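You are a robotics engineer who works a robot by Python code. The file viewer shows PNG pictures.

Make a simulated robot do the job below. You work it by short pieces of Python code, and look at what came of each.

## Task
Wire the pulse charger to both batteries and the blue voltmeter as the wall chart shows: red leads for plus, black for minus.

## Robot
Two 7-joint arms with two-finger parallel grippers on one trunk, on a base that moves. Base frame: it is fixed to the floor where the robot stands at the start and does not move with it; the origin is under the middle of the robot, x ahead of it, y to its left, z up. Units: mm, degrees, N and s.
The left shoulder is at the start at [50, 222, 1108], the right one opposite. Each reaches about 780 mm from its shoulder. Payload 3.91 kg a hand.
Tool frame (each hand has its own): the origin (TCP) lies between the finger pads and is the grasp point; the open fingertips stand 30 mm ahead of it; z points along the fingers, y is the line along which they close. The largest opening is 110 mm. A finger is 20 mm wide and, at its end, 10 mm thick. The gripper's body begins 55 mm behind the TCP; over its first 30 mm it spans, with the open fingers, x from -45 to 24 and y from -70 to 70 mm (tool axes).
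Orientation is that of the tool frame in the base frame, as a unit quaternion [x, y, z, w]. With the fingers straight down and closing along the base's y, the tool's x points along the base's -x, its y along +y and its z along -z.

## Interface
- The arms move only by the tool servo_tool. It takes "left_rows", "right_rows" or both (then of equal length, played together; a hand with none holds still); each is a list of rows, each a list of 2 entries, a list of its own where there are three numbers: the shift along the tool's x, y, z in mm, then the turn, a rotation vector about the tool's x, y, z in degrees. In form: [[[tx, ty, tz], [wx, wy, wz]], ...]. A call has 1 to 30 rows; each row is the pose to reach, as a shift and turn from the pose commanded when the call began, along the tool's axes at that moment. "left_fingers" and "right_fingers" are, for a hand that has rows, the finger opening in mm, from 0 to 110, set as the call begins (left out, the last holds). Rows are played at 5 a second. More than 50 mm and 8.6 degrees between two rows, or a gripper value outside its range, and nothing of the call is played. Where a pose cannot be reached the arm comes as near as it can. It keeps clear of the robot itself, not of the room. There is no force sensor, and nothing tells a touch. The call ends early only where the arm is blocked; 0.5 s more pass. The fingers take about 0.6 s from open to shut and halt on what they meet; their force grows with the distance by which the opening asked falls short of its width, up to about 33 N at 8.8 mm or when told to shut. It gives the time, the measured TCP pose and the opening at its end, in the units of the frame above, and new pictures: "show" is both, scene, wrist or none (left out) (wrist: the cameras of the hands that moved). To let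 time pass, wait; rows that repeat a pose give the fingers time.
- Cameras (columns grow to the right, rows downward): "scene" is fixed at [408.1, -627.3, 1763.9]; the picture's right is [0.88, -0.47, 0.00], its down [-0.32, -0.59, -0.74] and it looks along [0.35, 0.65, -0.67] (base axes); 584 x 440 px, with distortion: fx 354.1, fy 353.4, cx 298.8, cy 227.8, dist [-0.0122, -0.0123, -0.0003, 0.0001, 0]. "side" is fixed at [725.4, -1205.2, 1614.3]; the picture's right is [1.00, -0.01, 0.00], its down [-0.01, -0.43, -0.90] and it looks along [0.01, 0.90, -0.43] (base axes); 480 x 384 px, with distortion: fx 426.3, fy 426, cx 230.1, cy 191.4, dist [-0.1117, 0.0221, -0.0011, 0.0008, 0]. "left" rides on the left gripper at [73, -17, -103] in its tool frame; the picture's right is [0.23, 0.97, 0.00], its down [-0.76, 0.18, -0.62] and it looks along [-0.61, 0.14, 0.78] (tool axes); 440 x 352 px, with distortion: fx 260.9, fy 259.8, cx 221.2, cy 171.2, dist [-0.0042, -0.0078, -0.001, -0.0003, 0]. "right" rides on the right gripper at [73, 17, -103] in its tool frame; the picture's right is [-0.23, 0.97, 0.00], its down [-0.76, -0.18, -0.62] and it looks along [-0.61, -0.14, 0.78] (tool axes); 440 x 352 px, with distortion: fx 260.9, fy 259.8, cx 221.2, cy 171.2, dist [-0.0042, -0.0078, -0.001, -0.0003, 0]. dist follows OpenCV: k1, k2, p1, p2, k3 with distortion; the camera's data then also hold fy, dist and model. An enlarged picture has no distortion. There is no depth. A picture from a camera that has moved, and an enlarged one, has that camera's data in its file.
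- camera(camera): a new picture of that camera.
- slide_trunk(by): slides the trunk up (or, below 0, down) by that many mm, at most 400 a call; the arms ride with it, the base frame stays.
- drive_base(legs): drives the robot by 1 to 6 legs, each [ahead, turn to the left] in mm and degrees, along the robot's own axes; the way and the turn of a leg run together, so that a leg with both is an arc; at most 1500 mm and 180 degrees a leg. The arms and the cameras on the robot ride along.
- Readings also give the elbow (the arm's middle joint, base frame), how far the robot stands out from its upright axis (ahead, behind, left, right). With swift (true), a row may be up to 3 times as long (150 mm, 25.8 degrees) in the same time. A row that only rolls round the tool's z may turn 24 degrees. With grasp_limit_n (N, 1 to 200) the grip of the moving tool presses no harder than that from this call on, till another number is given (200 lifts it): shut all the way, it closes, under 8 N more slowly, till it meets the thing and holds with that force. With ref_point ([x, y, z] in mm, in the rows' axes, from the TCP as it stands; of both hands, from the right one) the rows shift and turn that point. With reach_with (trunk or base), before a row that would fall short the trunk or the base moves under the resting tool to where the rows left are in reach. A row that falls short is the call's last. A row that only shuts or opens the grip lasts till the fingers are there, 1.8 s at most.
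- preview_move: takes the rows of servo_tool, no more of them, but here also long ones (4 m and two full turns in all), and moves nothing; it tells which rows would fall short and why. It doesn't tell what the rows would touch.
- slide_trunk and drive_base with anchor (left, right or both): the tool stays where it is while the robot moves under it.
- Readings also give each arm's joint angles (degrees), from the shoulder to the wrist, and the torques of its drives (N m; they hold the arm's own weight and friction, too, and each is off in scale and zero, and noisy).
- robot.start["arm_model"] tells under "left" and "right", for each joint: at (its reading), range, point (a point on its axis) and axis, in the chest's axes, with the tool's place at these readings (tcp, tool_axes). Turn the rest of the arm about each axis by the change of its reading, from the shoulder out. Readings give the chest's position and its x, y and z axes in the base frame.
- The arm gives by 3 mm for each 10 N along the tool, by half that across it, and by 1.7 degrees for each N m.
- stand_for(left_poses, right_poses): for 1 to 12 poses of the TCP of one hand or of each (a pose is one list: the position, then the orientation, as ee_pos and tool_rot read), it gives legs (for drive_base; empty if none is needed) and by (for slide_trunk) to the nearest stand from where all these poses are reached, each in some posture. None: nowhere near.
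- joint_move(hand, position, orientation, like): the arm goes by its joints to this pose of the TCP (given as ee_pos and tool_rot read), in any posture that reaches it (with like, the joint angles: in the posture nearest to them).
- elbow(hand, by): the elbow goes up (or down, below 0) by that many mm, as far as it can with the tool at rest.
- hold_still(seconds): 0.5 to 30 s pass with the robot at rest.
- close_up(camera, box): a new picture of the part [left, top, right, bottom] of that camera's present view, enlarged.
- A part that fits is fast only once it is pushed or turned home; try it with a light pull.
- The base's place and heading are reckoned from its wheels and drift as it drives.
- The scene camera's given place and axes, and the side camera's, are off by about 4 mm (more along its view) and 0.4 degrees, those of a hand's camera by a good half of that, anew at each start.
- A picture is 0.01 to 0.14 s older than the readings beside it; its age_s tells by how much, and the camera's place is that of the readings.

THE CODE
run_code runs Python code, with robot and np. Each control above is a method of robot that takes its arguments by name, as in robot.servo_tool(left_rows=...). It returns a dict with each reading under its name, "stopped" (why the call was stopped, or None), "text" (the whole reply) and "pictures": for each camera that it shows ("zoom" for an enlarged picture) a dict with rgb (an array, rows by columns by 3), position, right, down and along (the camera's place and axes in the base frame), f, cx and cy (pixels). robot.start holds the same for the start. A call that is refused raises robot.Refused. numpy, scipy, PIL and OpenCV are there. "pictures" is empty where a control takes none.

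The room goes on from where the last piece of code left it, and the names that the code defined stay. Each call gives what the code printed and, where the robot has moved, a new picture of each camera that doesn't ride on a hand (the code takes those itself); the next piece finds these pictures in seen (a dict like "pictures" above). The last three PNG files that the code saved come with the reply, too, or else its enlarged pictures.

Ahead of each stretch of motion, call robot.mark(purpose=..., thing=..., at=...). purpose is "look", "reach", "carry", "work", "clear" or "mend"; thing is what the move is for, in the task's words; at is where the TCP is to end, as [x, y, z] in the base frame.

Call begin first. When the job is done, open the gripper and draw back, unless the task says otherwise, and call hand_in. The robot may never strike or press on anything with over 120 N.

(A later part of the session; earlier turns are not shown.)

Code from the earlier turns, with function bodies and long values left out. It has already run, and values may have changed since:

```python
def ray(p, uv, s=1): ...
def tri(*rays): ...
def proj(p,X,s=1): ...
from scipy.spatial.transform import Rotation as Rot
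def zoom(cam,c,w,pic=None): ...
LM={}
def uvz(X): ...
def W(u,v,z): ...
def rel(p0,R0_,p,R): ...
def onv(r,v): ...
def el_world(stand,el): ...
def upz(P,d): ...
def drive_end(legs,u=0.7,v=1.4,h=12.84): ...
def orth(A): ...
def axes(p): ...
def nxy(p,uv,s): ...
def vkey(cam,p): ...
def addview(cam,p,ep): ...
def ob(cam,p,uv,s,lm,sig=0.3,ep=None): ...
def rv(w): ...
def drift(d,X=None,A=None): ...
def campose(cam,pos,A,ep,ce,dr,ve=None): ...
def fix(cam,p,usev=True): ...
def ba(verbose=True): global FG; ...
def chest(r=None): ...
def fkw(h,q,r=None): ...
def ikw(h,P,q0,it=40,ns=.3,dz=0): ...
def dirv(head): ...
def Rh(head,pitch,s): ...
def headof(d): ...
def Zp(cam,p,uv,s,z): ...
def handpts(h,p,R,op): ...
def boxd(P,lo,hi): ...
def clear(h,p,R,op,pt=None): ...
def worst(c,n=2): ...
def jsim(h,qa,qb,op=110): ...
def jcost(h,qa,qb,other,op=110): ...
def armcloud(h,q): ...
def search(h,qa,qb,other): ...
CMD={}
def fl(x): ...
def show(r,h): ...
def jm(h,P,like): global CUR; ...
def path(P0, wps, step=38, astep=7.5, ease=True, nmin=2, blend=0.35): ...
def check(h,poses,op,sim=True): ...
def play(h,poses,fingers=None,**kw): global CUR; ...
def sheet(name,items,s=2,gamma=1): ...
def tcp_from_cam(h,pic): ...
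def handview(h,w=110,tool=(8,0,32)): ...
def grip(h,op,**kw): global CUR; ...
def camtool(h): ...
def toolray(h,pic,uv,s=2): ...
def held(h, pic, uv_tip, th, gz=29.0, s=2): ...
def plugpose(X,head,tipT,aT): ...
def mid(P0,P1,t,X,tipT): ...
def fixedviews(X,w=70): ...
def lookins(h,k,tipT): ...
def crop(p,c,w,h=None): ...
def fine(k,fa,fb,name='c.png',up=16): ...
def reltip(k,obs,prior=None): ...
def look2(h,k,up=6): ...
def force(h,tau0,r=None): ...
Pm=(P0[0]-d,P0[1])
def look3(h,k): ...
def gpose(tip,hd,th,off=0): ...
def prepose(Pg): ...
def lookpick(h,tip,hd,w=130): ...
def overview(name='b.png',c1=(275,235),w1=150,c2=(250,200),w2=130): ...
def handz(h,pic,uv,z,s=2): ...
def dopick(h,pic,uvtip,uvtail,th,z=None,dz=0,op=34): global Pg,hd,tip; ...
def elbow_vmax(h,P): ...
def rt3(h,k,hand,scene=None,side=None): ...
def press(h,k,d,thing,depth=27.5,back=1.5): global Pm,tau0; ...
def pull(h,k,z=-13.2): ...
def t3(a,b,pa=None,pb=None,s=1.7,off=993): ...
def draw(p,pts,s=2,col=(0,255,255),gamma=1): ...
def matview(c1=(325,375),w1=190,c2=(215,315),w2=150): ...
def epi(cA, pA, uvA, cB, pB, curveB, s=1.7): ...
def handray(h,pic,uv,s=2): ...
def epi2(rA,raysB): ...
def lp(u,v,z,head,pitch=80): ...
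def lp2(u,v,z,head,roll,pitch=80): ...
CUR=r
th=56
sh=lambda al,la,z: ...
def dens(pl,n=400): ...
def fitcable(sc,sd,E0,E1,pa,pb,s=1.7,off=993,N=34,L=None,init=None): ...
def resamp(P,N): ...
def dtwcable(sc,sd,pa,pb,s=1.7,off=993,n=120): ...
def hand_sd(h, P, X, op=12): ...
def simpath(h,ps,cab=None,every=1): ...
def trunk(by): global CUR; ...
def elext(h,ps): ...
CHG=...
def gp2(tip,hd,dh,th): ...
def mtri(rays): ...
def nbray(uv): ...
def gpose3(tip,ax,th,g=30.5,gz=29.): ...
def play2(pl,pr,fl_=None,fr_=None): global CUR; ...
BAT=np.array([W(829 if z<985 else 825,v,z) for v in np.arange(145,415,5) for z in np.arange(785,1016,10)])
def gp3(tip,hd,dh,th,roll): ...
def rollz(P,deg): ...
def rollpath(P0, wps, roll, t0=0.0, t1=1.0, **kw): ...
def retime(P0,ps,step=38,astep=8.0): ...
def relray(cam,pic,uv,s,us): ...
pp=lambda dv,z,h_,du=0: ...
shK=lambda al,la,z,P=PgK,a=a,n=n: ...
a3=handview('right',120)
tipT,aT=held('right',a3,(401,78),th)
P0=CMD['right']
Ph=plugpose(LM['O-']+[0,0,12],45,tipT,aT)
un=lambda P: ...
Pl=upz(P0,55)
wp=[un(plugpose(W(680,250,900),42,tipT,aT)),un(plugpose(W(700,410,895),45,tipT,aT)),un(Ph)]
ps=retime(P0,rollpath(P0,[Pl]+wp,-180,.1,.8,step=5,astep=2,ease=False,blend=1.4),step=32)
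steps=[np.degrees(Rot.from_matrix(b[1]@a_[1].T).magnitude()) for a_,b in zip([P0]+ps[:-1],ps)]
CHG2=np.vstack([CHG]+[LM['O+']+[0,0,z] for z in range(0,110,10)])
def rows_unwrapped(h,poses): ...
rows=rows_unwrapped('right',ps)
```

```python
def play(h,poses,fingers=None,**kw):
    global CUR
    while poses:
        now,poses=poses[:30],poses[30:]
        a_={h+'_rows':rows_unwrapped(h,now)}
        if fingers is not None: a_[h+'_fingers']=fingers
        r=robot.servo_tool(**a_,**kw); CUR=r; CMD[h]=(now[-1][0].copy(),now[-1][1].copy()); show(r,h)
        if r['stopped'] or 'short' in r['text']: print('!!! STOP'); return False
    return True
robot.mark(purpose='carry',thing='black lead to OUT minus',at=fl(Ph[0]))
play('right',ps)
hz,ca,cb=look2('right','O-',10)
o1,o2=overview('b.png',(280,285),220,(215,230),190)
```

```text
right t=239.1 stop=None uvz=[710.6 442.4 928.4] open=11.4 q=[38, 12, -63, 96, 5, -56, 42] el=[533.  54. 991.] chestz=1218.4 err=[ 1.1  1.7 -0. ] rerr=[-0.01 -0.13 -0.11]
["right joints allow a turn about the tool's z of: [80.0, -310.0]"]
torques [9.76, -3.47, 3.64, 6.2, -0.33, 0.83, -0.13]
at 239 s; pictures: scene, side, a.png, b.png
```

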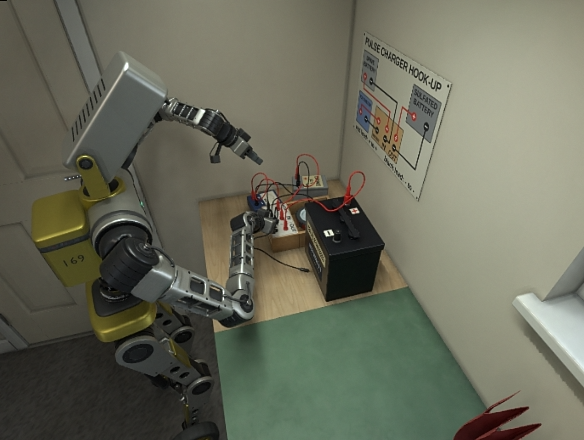

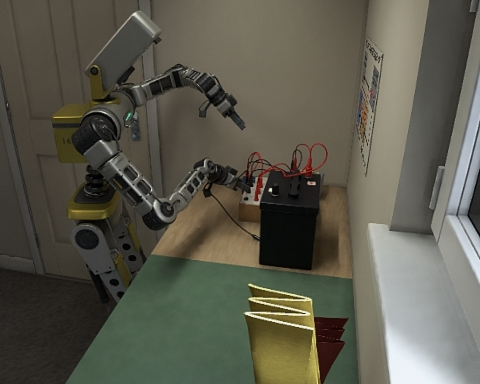

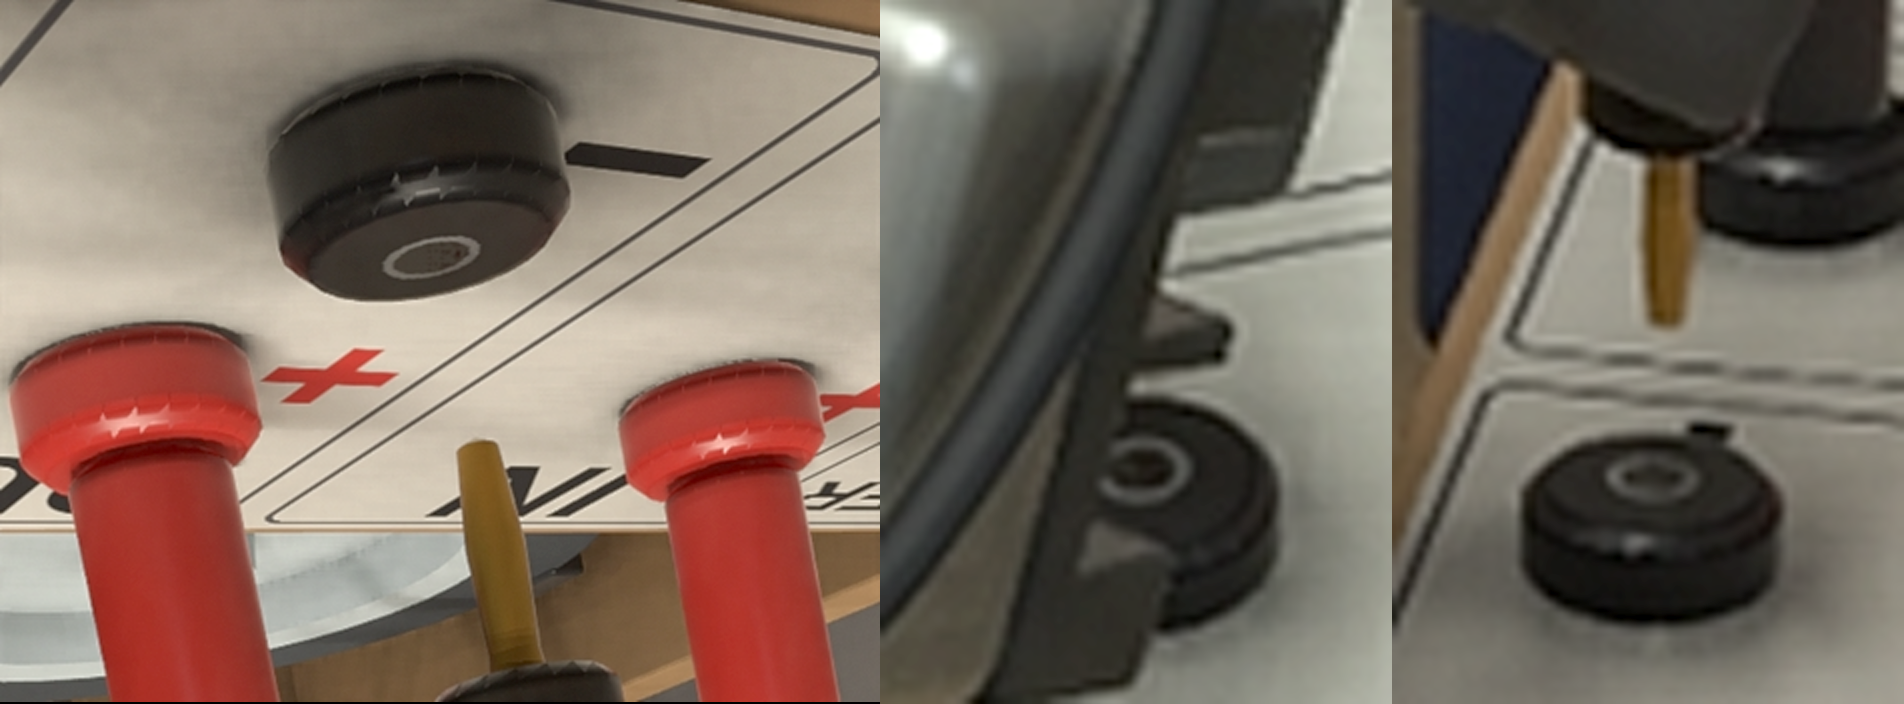

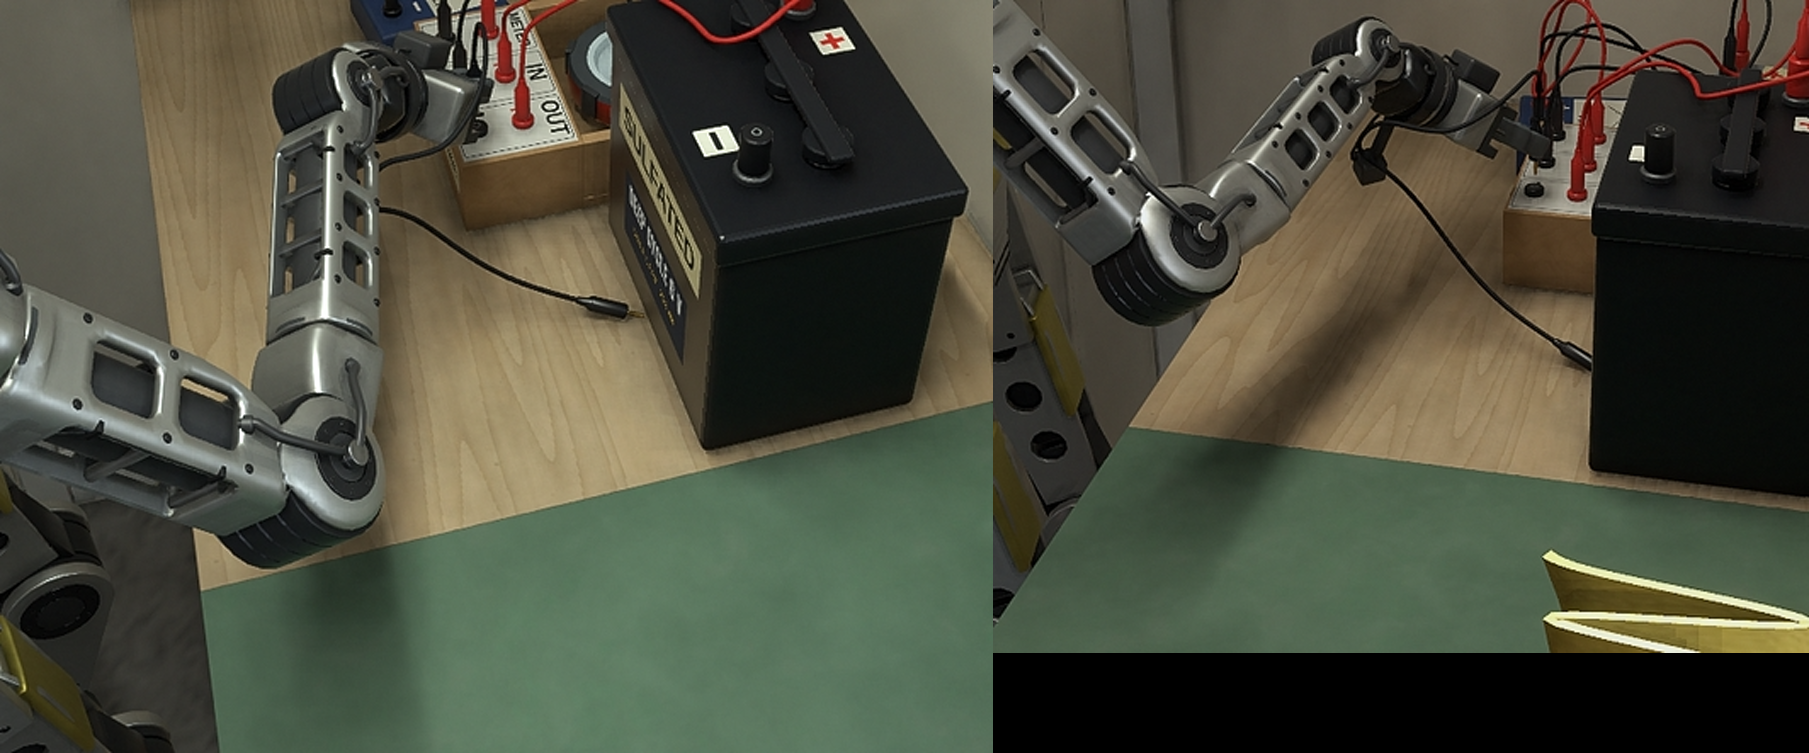

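```python
z1=zoom('scene',(265,235),80); z2=zoom('side',(222,185),64); sheet('b.png',[('scene',z1,[]),('side',z2,[])],s=1.7,gamma=.7)
Rr=robot.camera(camera='right')['pictures']['right']; Lh=robot.camera(camera='left')['pictures']['left']; zl=zoom('left',proj(fix('left',Lh),W(660,360,900)),260); sheet('c.png',[('right',Rr,[]),('left',zl,[])],gamma=.7)
```

```text
at 239 s; pictures: b.png, c.png
```

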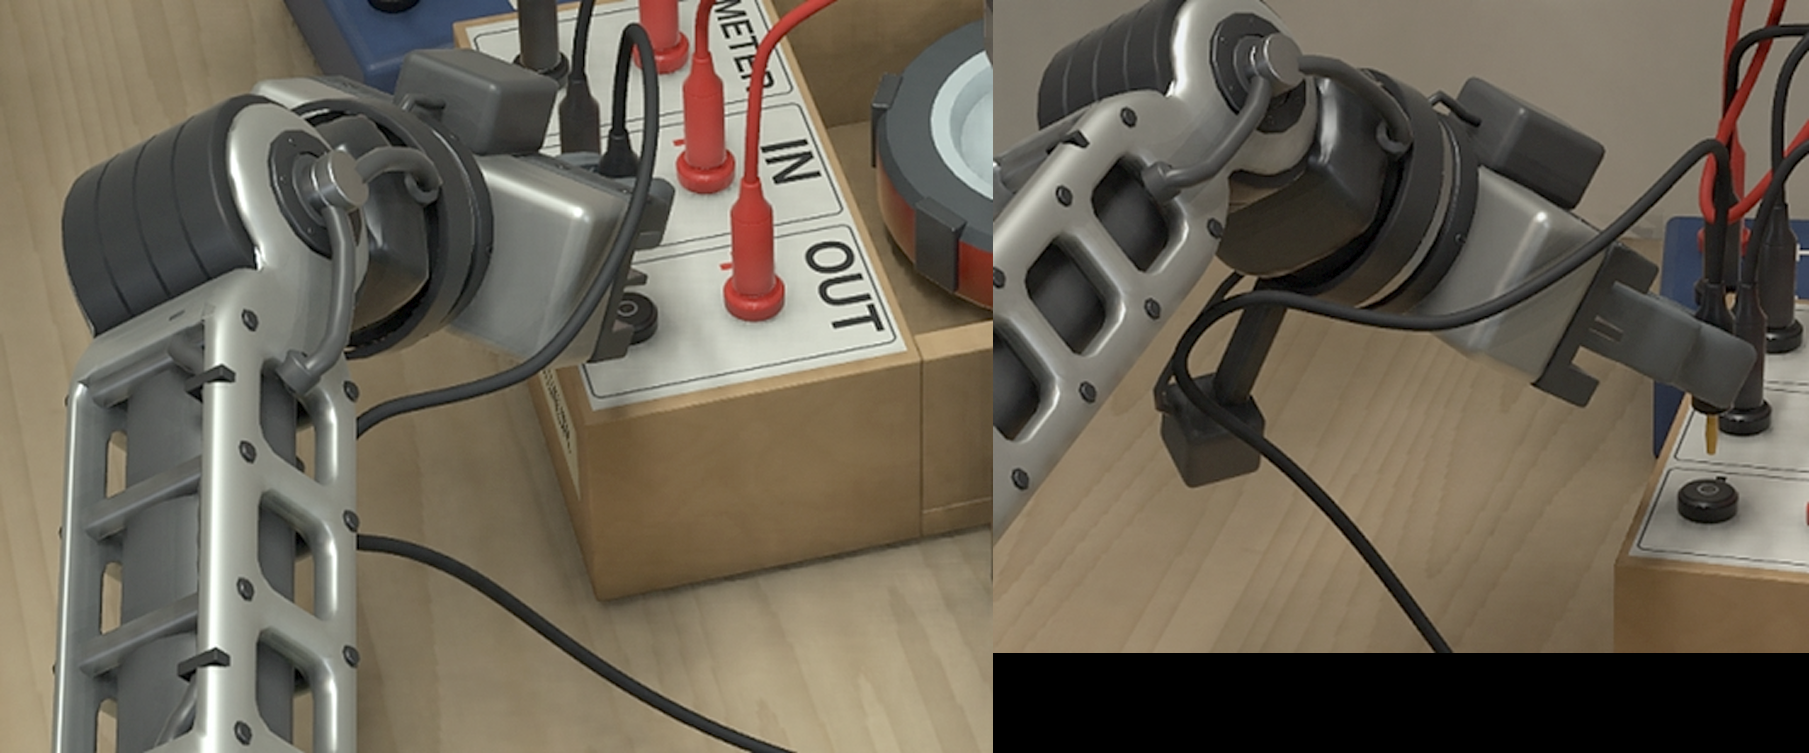

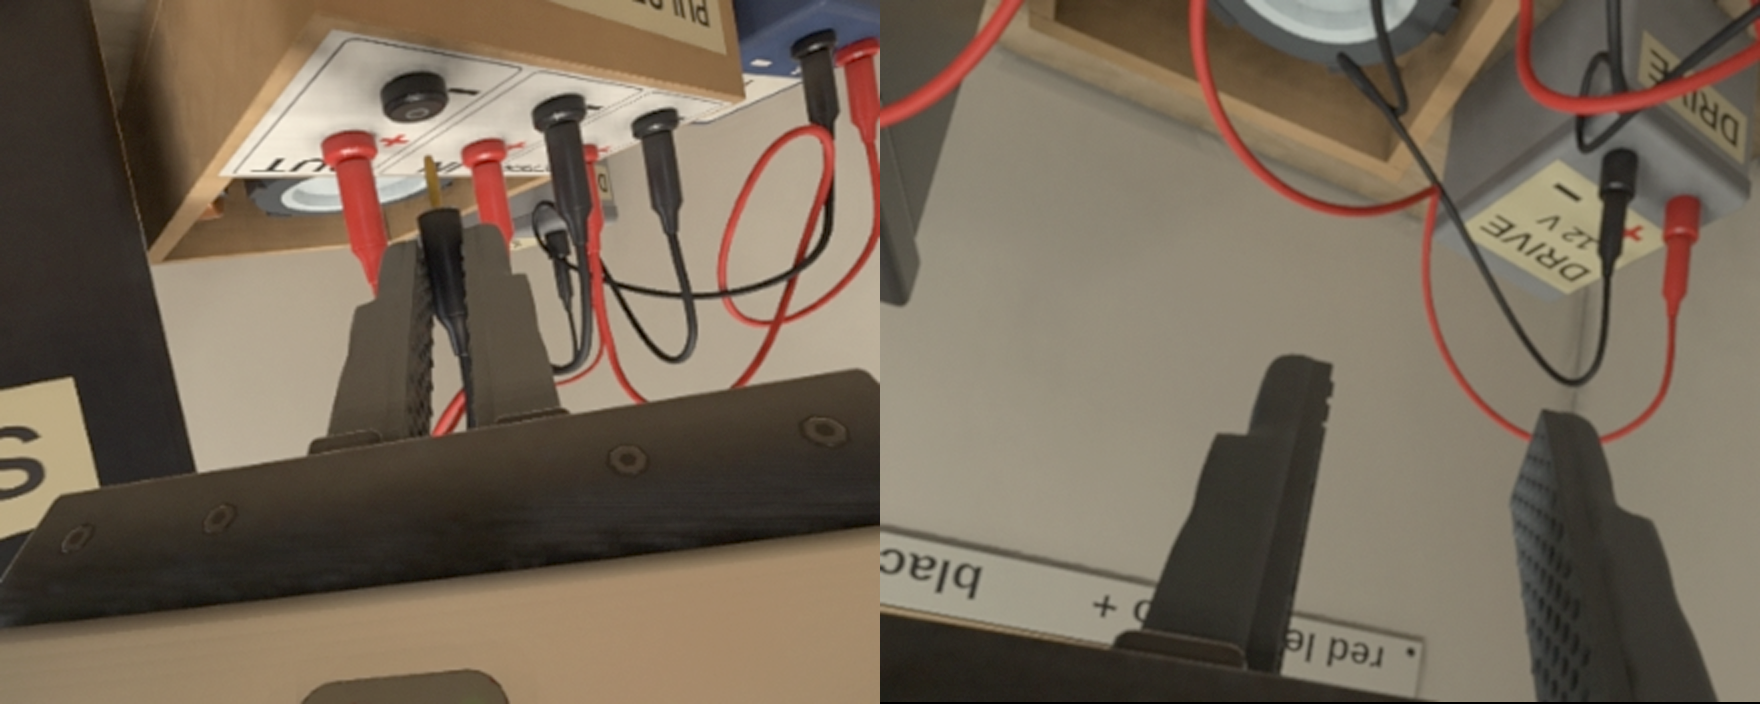

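```python
Ph=plugpose(LM['O-']+[0,0,12],14,tipT,aT)
ps=[plugpose(LM['O-']+[0,0,12],h_,tipT,aT) for h_ in (42,36,29,22,16.5,14)]
simpath('right',ps,CHG2,2); LH=handpts('left',*CMD['left'],34); print(hand_sd('right',Ph,LH),hand_sd('right',upz(Ph,-27),CHG2,30))
if check('right',ps+[upz(Ph,-42)],12): play('right',ps)
hz,ca,cb=look2('right','O-',10)
o1,o2=overview('b.png',(275,255),150,(220,205),130)
```

```text
0 [37, 11, -63, 96, 2, -59, 44] 0.0 tip [727, 457, 881] el [527, 59, 987] 348 [('fing', 25), ('body', 85)] [('chg', 33), ('bat', 89)]
2 [34, 3, -62, 93, -11, -69, 54] 0.0 tip [727, 457, 881] el [509, 93, 977] 349 [('fing', 28), ('body', 85)] [('chg', 33), ('bat', 92)]
4 [34, -4, -63, 87, -21, -78, 63] 0.0 tip [727, 457, 881] el [498, 129, 978] 349 [('fing', 31), ('body', 73)] [('chg', 33), ('bat', 93)]
5 [34, -5, -63, 85, -22, -80, 65] 0.0 tip [727, 457, 881] el [497, 135, 980] 349 [('fing', 32), ('body', 70)] [('chg', 33), ('bat', 93)]
{'fing': 167, 'body': 139, 'mot': 124, 'cam': 217, 'brk': 172, 'wr': 76} {'fing': 8, 'body': 69, 'mot': 71, 'cam': 119, 'brk': 139, 'wr': 100}
n 7 clear [('chg', -8), ('table', 82), ('bat', 89), ('volt', 151)] margin 17 e 0.0 q [33.0, -5.0, -65.0, 79.0, -24.0, -74.0, 70.0] | every row is in reach
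right t=240.8 stop=None uvz=[703.1 451.7 929. ] open=11.4 q=[33, -6, -62, 85, -24, -79, 64] el=[490. 135. 976.] chestz=1219.9 err=[-0.1 -0.2  0.6] rerr=[ 0.2  -0.06 -0.03]
["right joints allow a turn about the tool's z of: [30.0, -310.0]"]
torques [9.09, -6.95, 1.95, 6.42, -0.67, 0.48, -0.13]
at 241 s; pictures: scene, side, a.png, b.png
```

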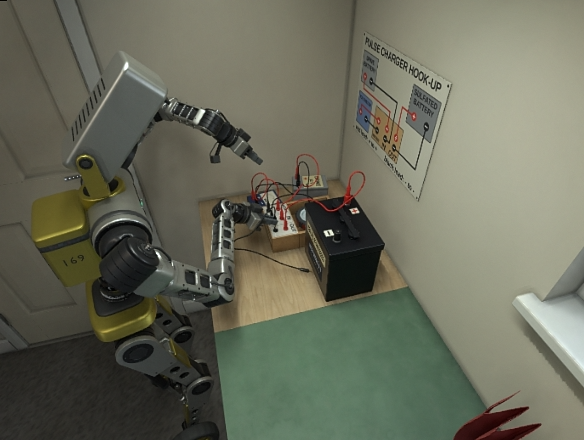

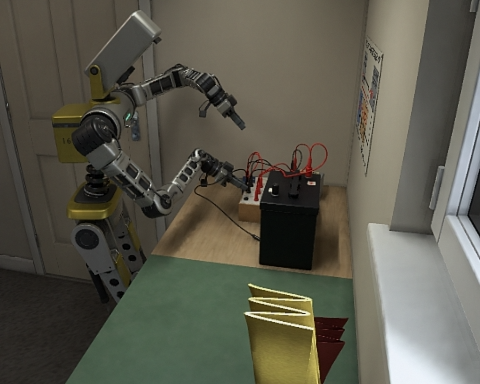

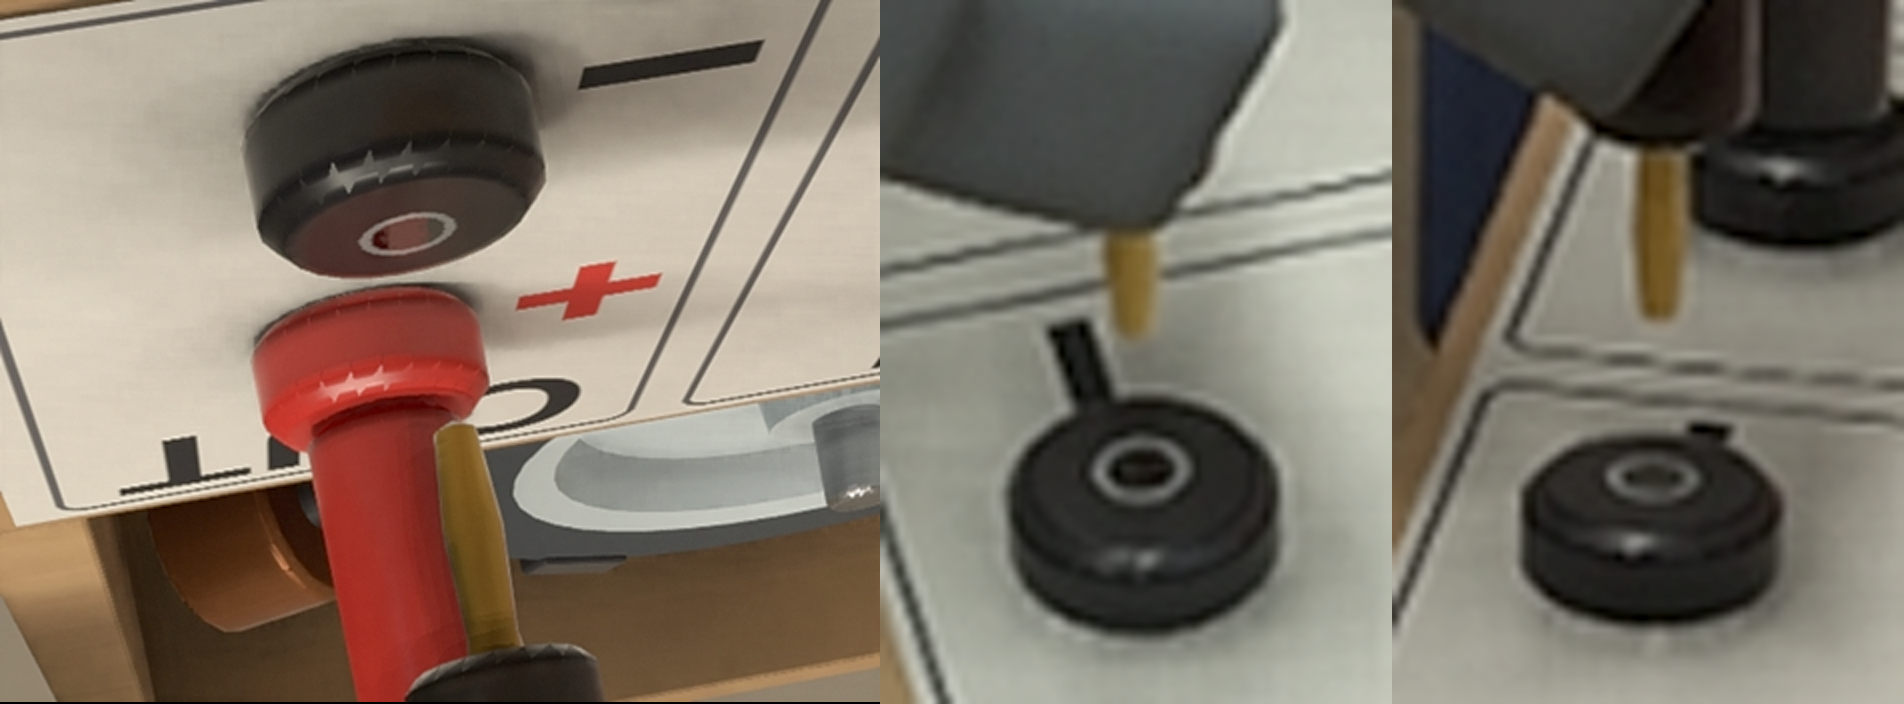

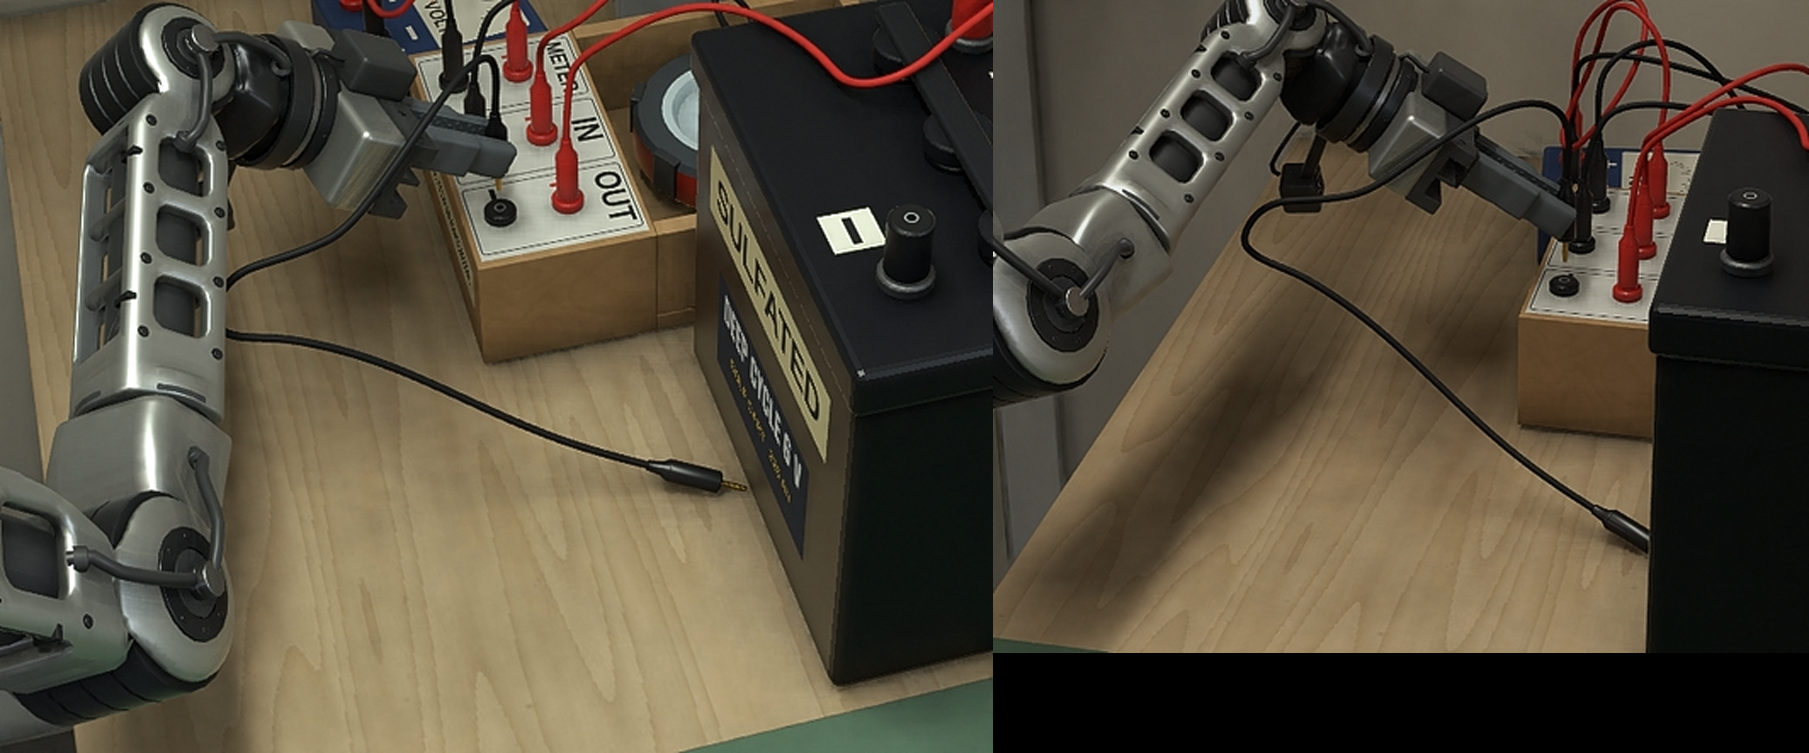

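```python
d=rt3('right','O-',((455,427),(407,233)),((1135,333),(1141,468)),((1658,316),(1653,477)))
if np.linalg.norm(d[:2])<4:
    press('right','O-',d,'black lead, OUT minus',depth=29.5)
    hz=look3('right','O-')
```

```text
by kinematics [ 0.  0. 12.] tipT now [25.73  0.36 46.35]
tip-socket uvz [ 0.09  0.57 12.44] res [0.13, 0.38, 0.09]
right t=243.2 stop=None uvz=[703.2 450.8 900. ] open=11.5 q=[30, -6, -63, 81, -28, -74, 68] el=[482. 132. 973.] chestz=1218.7 err=[ 1.5 -0.2 13.5] rerr=[ 0.54 -1.72 -0.18]
["right joints allow a turn about the tool's z of: [30.0, -310.0]"]
F [-2.51 -5.85 24.44]
at 243 s; pictures: scene, side, a.png
```

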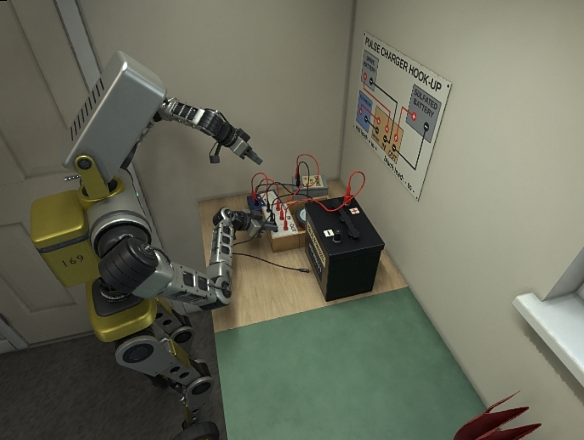

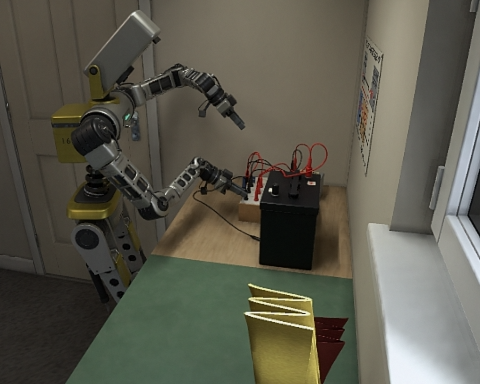

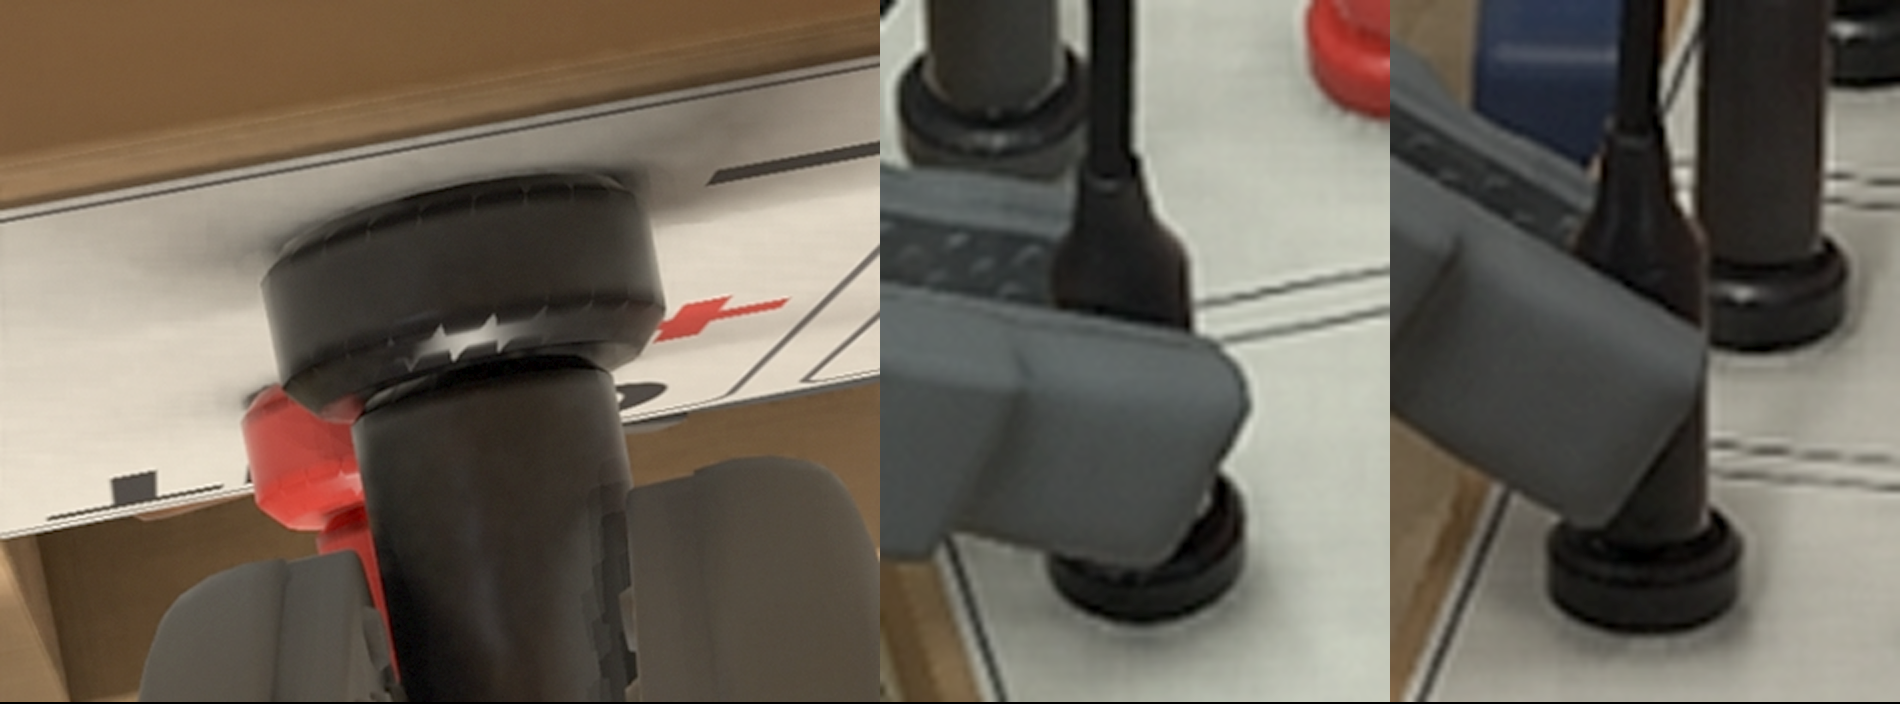

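```python
hz=pull('right','O-',-13)
o1,o2=overview('b.png',(270,245),110,(228,210),90)
```

```text
right t=244.1 stop=None uvz=[703.2 451.4 900.3] open=11.4 q=[32, -5, -63, 81, -25, -76, 67] el=[490. 134. 974.] chestz=1220.4 err=[ 0.   0.  -2.7] rerr=[-0.04  0.04 -0.13]
["right joints allow a turn about the tool's z of: [30.0, -310.0]"]
F [ 2.89  1.58 -3.94]
at 244 s; pictures: scene, side, a.png, b.png
```

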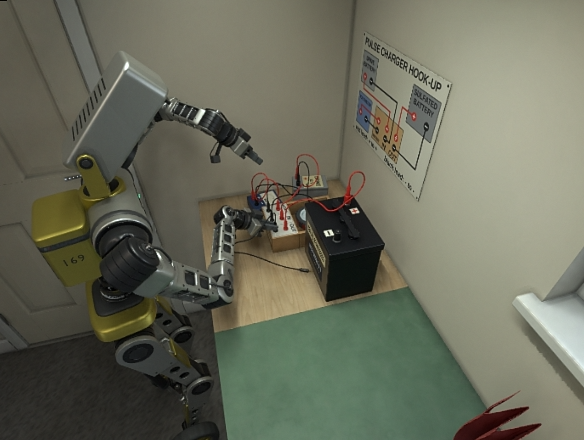

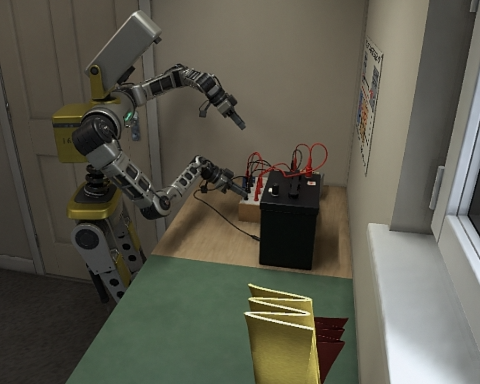

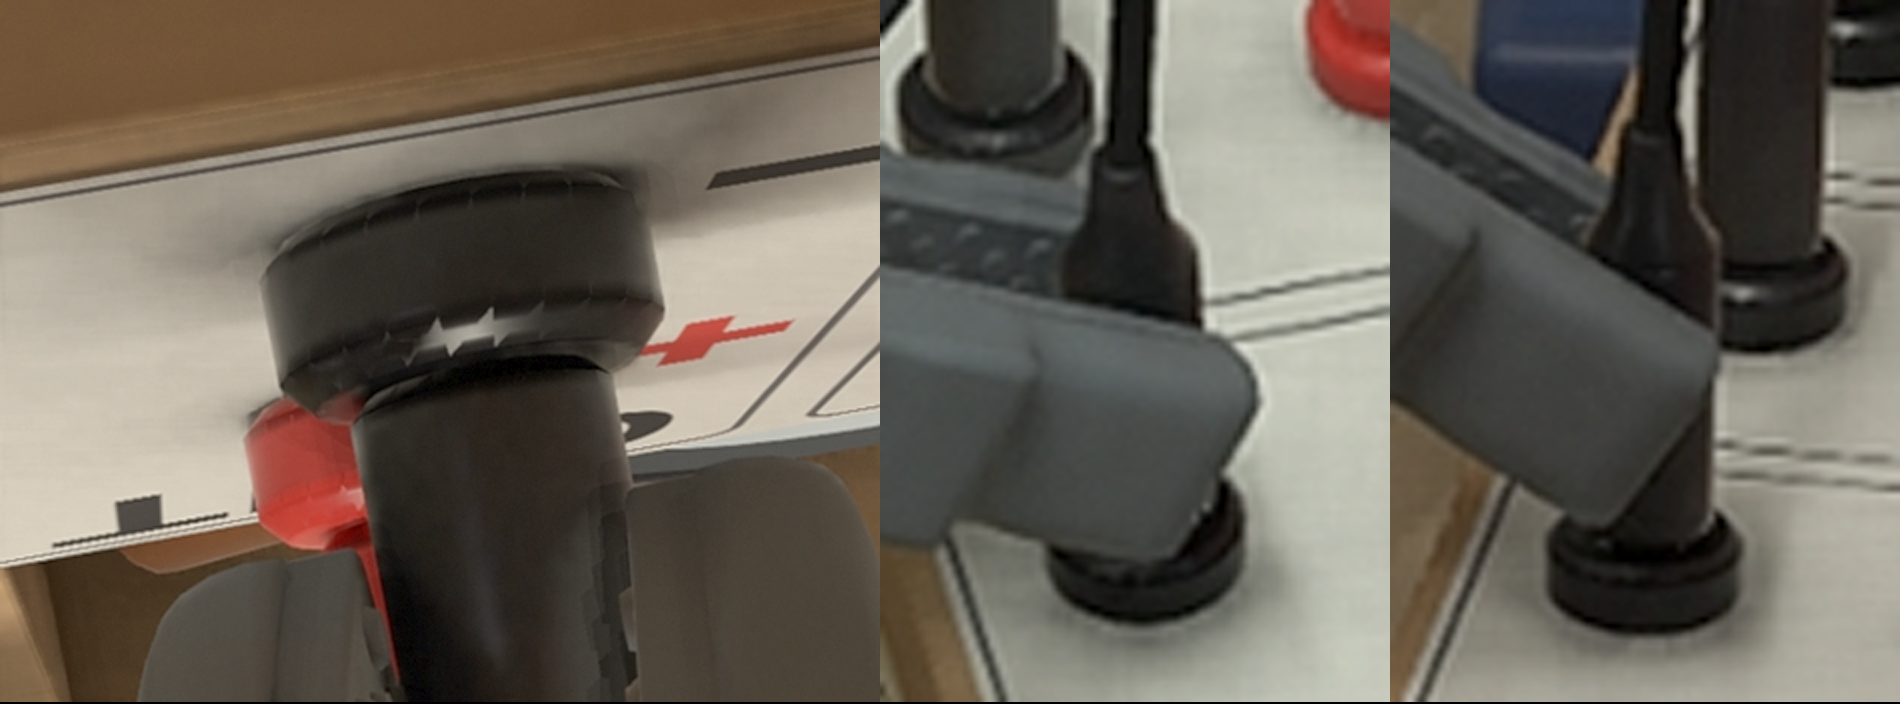

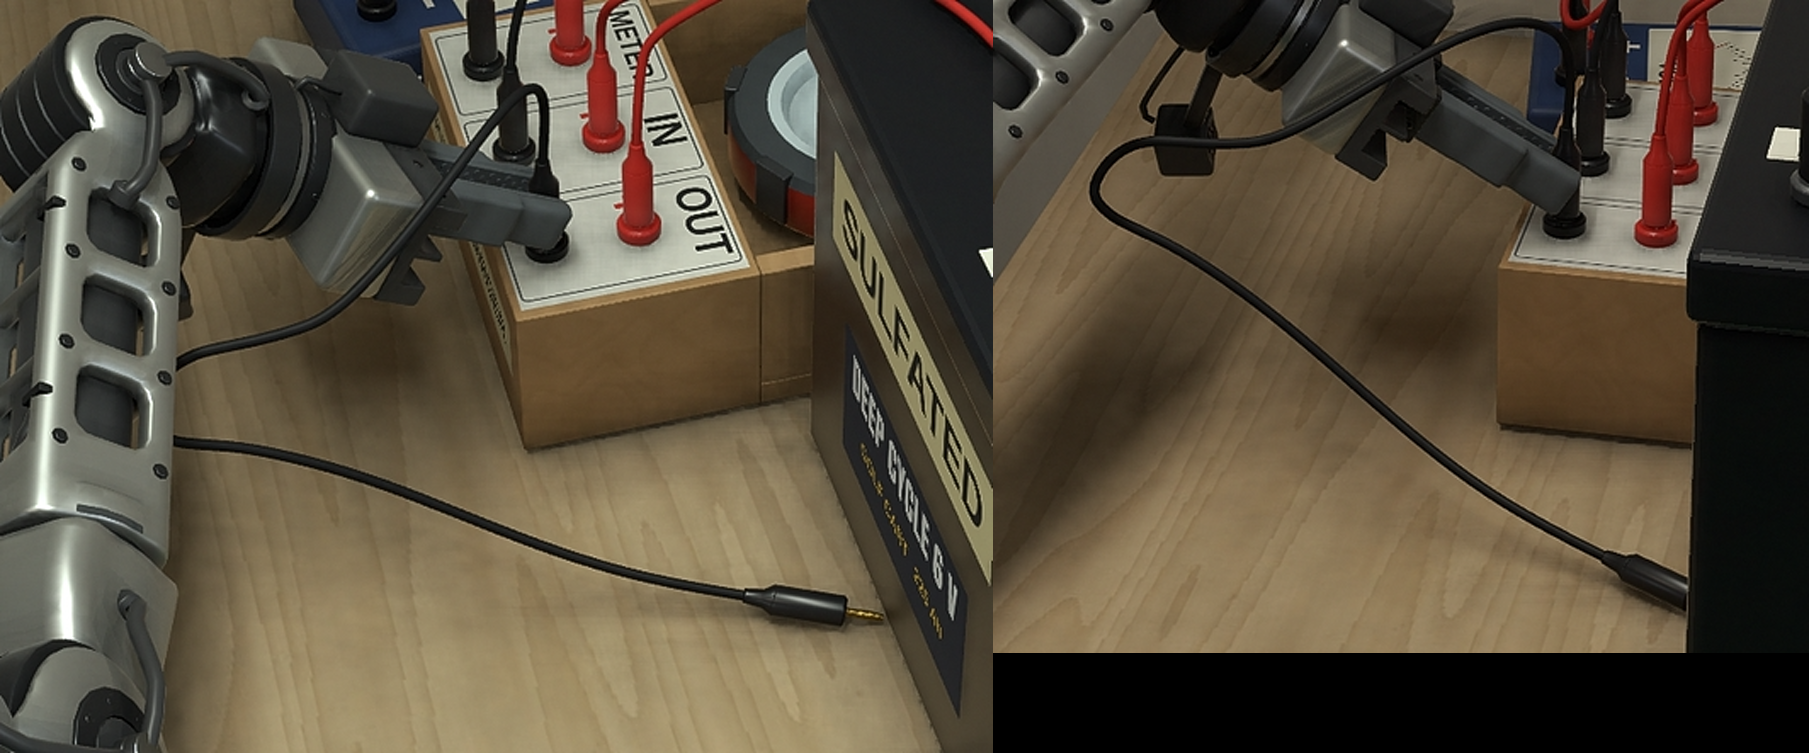

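```python
sc_=[(544,165),(545,110),(532,90),(500,120),(450,180),(400,240),(350,300),(300,328),(230,345),(180,362),(152,400),(178,441),(260,448),(350,475),(450,512),(550,550),(650,578),(746,596)]
sd_=[(1566,128),(1568,70),(1555,33),(1520,22),(1460,38),(1400,72),(1340,108),(1270,138),(1200,143),(1140,145),(1105,165),(1096,195),(1125,223),(1200,265),(1280,322),(1360,390),(1450,465),(1530,520),(1608,558)]
tail,e=tri(ray(fix('scene',o1),(746,596),1.7),ray(fix('side',o2),(1608-993,558),1.7)); tip=Zp('scene',o1,(884,620),1.7,782.5); print(uvz(tail),e,uvz(tip),np.linalg.norm(tip-tail))
X=dtwcable(sc_,sd_,o1,o2); E0=LM['O-']+[0,0,42.5]; X[0]=E0; X[-1]=tail
KC=fitcable(sc_,sd_,E0,tail,o1,o2,init=resamp(X,34)); print(np.array([uvz(p) for p in KC]).round().astype(int).tolist())
ax=(tip-tail)/np.linalg.norm(tip-tail); hd=headof(ax); pd=np.degrees(np.arcsin(-ax[2])); print(hd,pd)
for h in ('right','left'):
    for t_ in (36,40,44,48):
        P=gpose3(tip,ax,t_); print(h,t_,hand_sd(h,P,BAT,28),'chg',min(hand_sd(h,P,CHG2,28).values()),'cab',hand_sd(h,P,KC[:-2],28))
```

```text
[773.11 309.71 791.27] [0.4, 0.4] [825.4 289.7 782.5] 56.67882556012918
cost 30.255445958053883 len 532.0178994659177
[[727, 457, 912], [729, 454, 927], [728, 450, 942], [724, 443, 956], [717, 434, 967], [708, 423, 971], [697, 411, 971], [686, 400, 969], [675, 390, 964], [663, 381, 958], [651, 373, 952], [639, 365, 946], [625, 359, 942], [610, 356, 939], [594, 354, 938], [579, 354, 937], [564, 352, 932], [555, 349, 920], [559, 347, 906], [570, 347, 895], [585, 348, 889], [599, 348, 883], [613, 346, 875], [626, 343, 867], [639, 340, 859], [652, 338, 851], [665, 335, 842], [677, 333, 833], [690, 331, 824], [703, 329, 816], [716, 326, 808], [730, 323, 802], [744, 319, 797], [759, 314, 794], [773, 310, 791]]
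-20.946874292309424 8.902448930666859
right 36 {'fing': 15, 'body': 45, 'mot': 64, 'cam': 44, 'brk': 72, 'wr': 71} chg 16 cab {'fing': 22, 'body': 20, 'mot': 3, 'cam': 82, 'brk': 51, 'wr': -35}
right 40 {'fing': 15, 'body': 40, 'mot': 58, 'cam': 33, 'brk': 61, 'wr': 63} chg 19 cab {'fing': 25, 'body': 26, 'mot': 10, 'cam': 92, 'brk': 58, 'wr': -29}
right 44 {'fing': 14, 'body': 35, 'mot': 52, 'cam': 22, 'brk': 50, 'wr': 54} chg 23 cab {'fing': 28, 'body': 33, 'mot': 17, 'cam': 102, 'brk': 67, 'wr': -17}
right 48 {'fing': 14, 'body': 29, 'mot': 47, 'cam': 12, 'brk': 39, 'wr': 46} chg 27 cab {'fing': 31, 'body': 39, 'mot': 24, 'cam': 113, 'brk': 76, 'wr': -9}
left 36 {'fing': 15, 'body': 45, 'mot': 64, 'cam': 29, 'brk': 58, 'wr': 71} chg 16 cab {'fing': 22, 'body': 20, 'mot': 3, 'cam': 66, 'brk': 40, 'wr': -35}
left 40 {'fing': 15, 'body': 40, 'mot': 58, 'cam': 19, 'brk': 47, 'wr': 63} chg 19 cab {'fing': 25, 'body': 26, 'mot': 10, 'cam': 76, 'brk': 43, 'wr': -29}
left 44 {'fing': 14, 'body': 35, 'mot': 52, 'cam': 8, 'brk': 36, 'wr': 54} chg 23 cab {'fing': 28, 'body': 33, 'mot': 17, 'cam': 86, 'brk': 50, 'wr': -17}
left 48 {'fing': 14, 'body': 29, 'mot': 47, 'cam': 0, 'brk': 25, 'wr': 46} chg 27 cab {'fing': 31, 'body': 39, 'mot': 24, 'cam': 97, 'brk': 58, 'wr': -9}
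at 244 s; pictures: none, as the robot has not moved
```

```python
th=44
Pg=upz(gpose3(tip,ax,th),-.4); Ppre=(Pg[0]-dirv(hd)*14+[0,0,48],Pg[1])
P0=(Pm[0]+[0,0,-15.8],Pm[1]); P1=(P0[0]-P0[1][:,2]*45+[0,0,8],P0[1])
un=lambda P:rollz(P,180)
wp=[(W(672,415,1005),Rh(20,42,-1)),un((W(700,335,985),Rh(-5,53,1))),un((Ppre[0]-dirv(hd)*20+[0,0,45],Ppre[1])),un(Ppre)]
dense=path(P0,[P1],ease=False,step=5)+rollpath(P1,wp,-180,.22,.82,step=5,astep=2,ease=False,blend=1.4)
ps=retime(P0,dense,step=30); print(len(ps),np.abs(ps[-1][1]-Ppre[1]).max())
LH=np.vstack([handpts('left',*CMD['left'],34)]+[CMD['left'][0]-CMD['left'][1][:,2]*z for z in (130,160,190)])
simpath('right',ps+[Pg],KC[3:-2],2)
print('left',[min(hand_sd('right',P,LH,28).values()) for P in ps[::2]]); print('chg',[min(hand_sd('right',P,CHG2,28).values()) for P in ps[::2]]); print('bat',[min(hand_sd('right',P,BAT,28).values()) for P in ps[::2]])
pv=ps[1::2]+[Ppre,Pg]; print(robot.preview_move(right_rows=rows_unwrapped('right',pv))['text'])
```

```text
27 3.3306690738754696e-16
0 [31, -5, -64, 85, -25, -79, 67] 0.0 tip [715, 454, 864] el [486, 130, 973] 349 [('body', -8), ('wr', 20)] [('chg', 15), ('bat', 103)]
2 [32, -3, -63, 98, -20, -89, 59] 0.0 tip [690, 439, 908] el [490, 122, 973] 345 [('fing', 19), ('body', 24)] [('chg', 61), ('bat', 122)]
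4 [36, -1, -58, 105, -9, -97, 48] 0.0 tip [691, 415, 949] el [513, 117, 987] 341 [('fing', 4), ('cam', 57)] [('chg', 101), ('bat', 115)]
6 [41, 2, -59, 106, -3, -103, 36] 0.0 tip [698, 384, 949] el [535, 105, 1001] 343 [('fing', 1), ('cam', 61)] [('chg', 98), ('bat', 107)]
8 [45, 5, -62, 106, 3, -106, 25] 0.0 tip [706, 358, 948] el [554, 93, 1017] 344 [('fing', 11), ('body', 63)] [('chg', 99), ('bat', 101)]
10 [51, 9, -66, 105, 11, -108, 15] 0.0 tip [713, 337, 947] el [574, 81, 1038] 346 [('fing', 23), ('body', 48)] [('bat', 96), ('chg', 102)]
12 [57, 12, -72, 104, 20, -108, 7] 0.0 tip [722, 318, 947] el [594, 69, 1064] 347 [('fing', 35), ('body', 46)] [('bat', 91), ('chg', 104)]
14 [64, 14, -79, 102, 28, -105, -2] 0.0 tip [733, 306, 942] el [610, 61, 1094] 348 [('body', 35), ('fing', 44)] [('bat', 86), ('chg', 106)]
16 [70, 15, -88, 100, 35, -100, -12] 0.0 tip [745, 302, 934] el [621, 61, 1121] 349 [('body', 30), ('mot', 34)] [('bat', 77), ('chg', 105)]
18 [75, 14, -95, 97, 39, -96, -24] 0.0 tip [758, 302, 925] el [627, 66, 1142] 349 [('mot', 22), ('body', 37)] [('bat', 68), ('chg', 98)]
20 [78, 13, -101, 93, 43, -92, -37] 0.0 tip [770, 302, 914] el [630, 73, 1155] 348 [('mot', 11), ('body', 27)] [('bat', 60), ('chg', 90)]
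22 [79, 11, -105, 89, 45, -89, -52] 0.0 tip [784, 303, 898] el [630, 82, 1161] 347 [('mot', 7), ('body', 9)] [('bat', 51), ('chg', 85)]
24 [77, 9, -108, 80, 45, -84, -61] 0.0 tip [802, 299, 863] el [626, 91, 1145] 340 [('wr', -5), ('mot', 10)] [('bat', 35), ('chg', 46)]
26 [73, 9, -107, 75, 41, -81, -64] 0.0 tip [813, 295, 836] el [620, 92, 1126] 333 [('wr', -7), ('mot', 39)] [('bat', 24), ('chg', 28)]
27 [67, 6, -108, 65, 38, -74, -66] 0.0 tip [826, 290, 788] el [607, 102, 1097] 316 [('wr', -17), ('mot', 17)] [('table', 0), ('bat', 11)]
left [96, 68, 50, 52, 58, 66, 70, 59, 61, 72, 76, 76, 98, 124]
chg [23, 63, 76, 80, 90, 103, 107, 110, 109, 87, 72, 68, 56, 35]
bat [103, 124, 114, 106, 98, 92, 87, 82, 76, 68, 61, 54, 38, 27]
every row is in reach
at 244 s; pictures: scene, side
```

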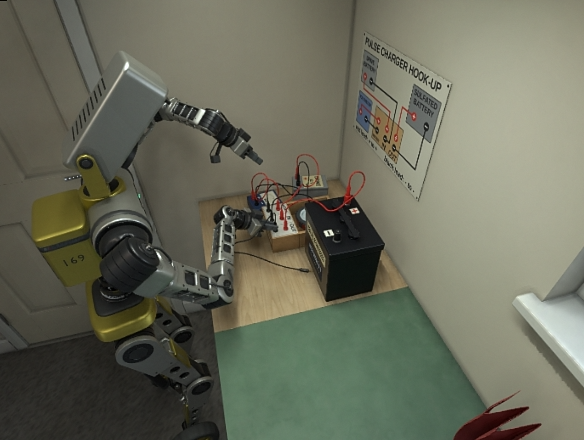

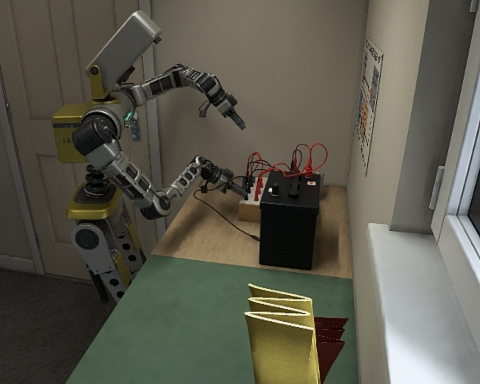

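```python
P2=(W(660,432,1018),Rh(20,38,-1))
psa=path(P0,[P1,P2],step=30)
print([min(hand_sd('right',P,LH,28).values()) for P in psa])
if check('right',psa,28):
    robot.mark(purpose='clear',thing='black lead, OUT minus',at=fl(P2[0]))
    play('right',[P0,P0],28); play('right',psa)
o1,o2=overview('b.png',(270,240),120,(228,200),105)
```

```text
[96, 84, 67, 51, 44, 39]
n 6 clear [('chg', 15), ('bat', 99), ('table', 106), ('volt', 167)] margin 18 e 0.0 q [36.0, -4.0, -59.0, 106.0, -13.0, -97.0, 52.0] | every row is in reach
right t=244.9 stop=None uvz=[702.2 452.3 899.3] open=28.3 q=[32, -6, -63, 81, -25, -76, 67] el=[486. 134. 974.] chestz=1220.2 err=[-1.   0.9 -0.9] rerr=[0.01 0.05 0.02]
["right joints allow a turn about the tool's z of: [30.0, -310.0]"]
right t=246.5 stop=None uvz=[ 659.9  432.1 1017.9] open=28.3 q=[35, -5, -58, 106, -15, -96, 50] el=[501. 134. 982.] chestz=1219.8 err=[-0.1  0.1 -0.1] rerr=[ 0.   -0.11  0.23]
["right joints allow a turn about the tool's z of: [30.0, -310.0]"]
at 247 s; pictures: scene, side, b.png
```

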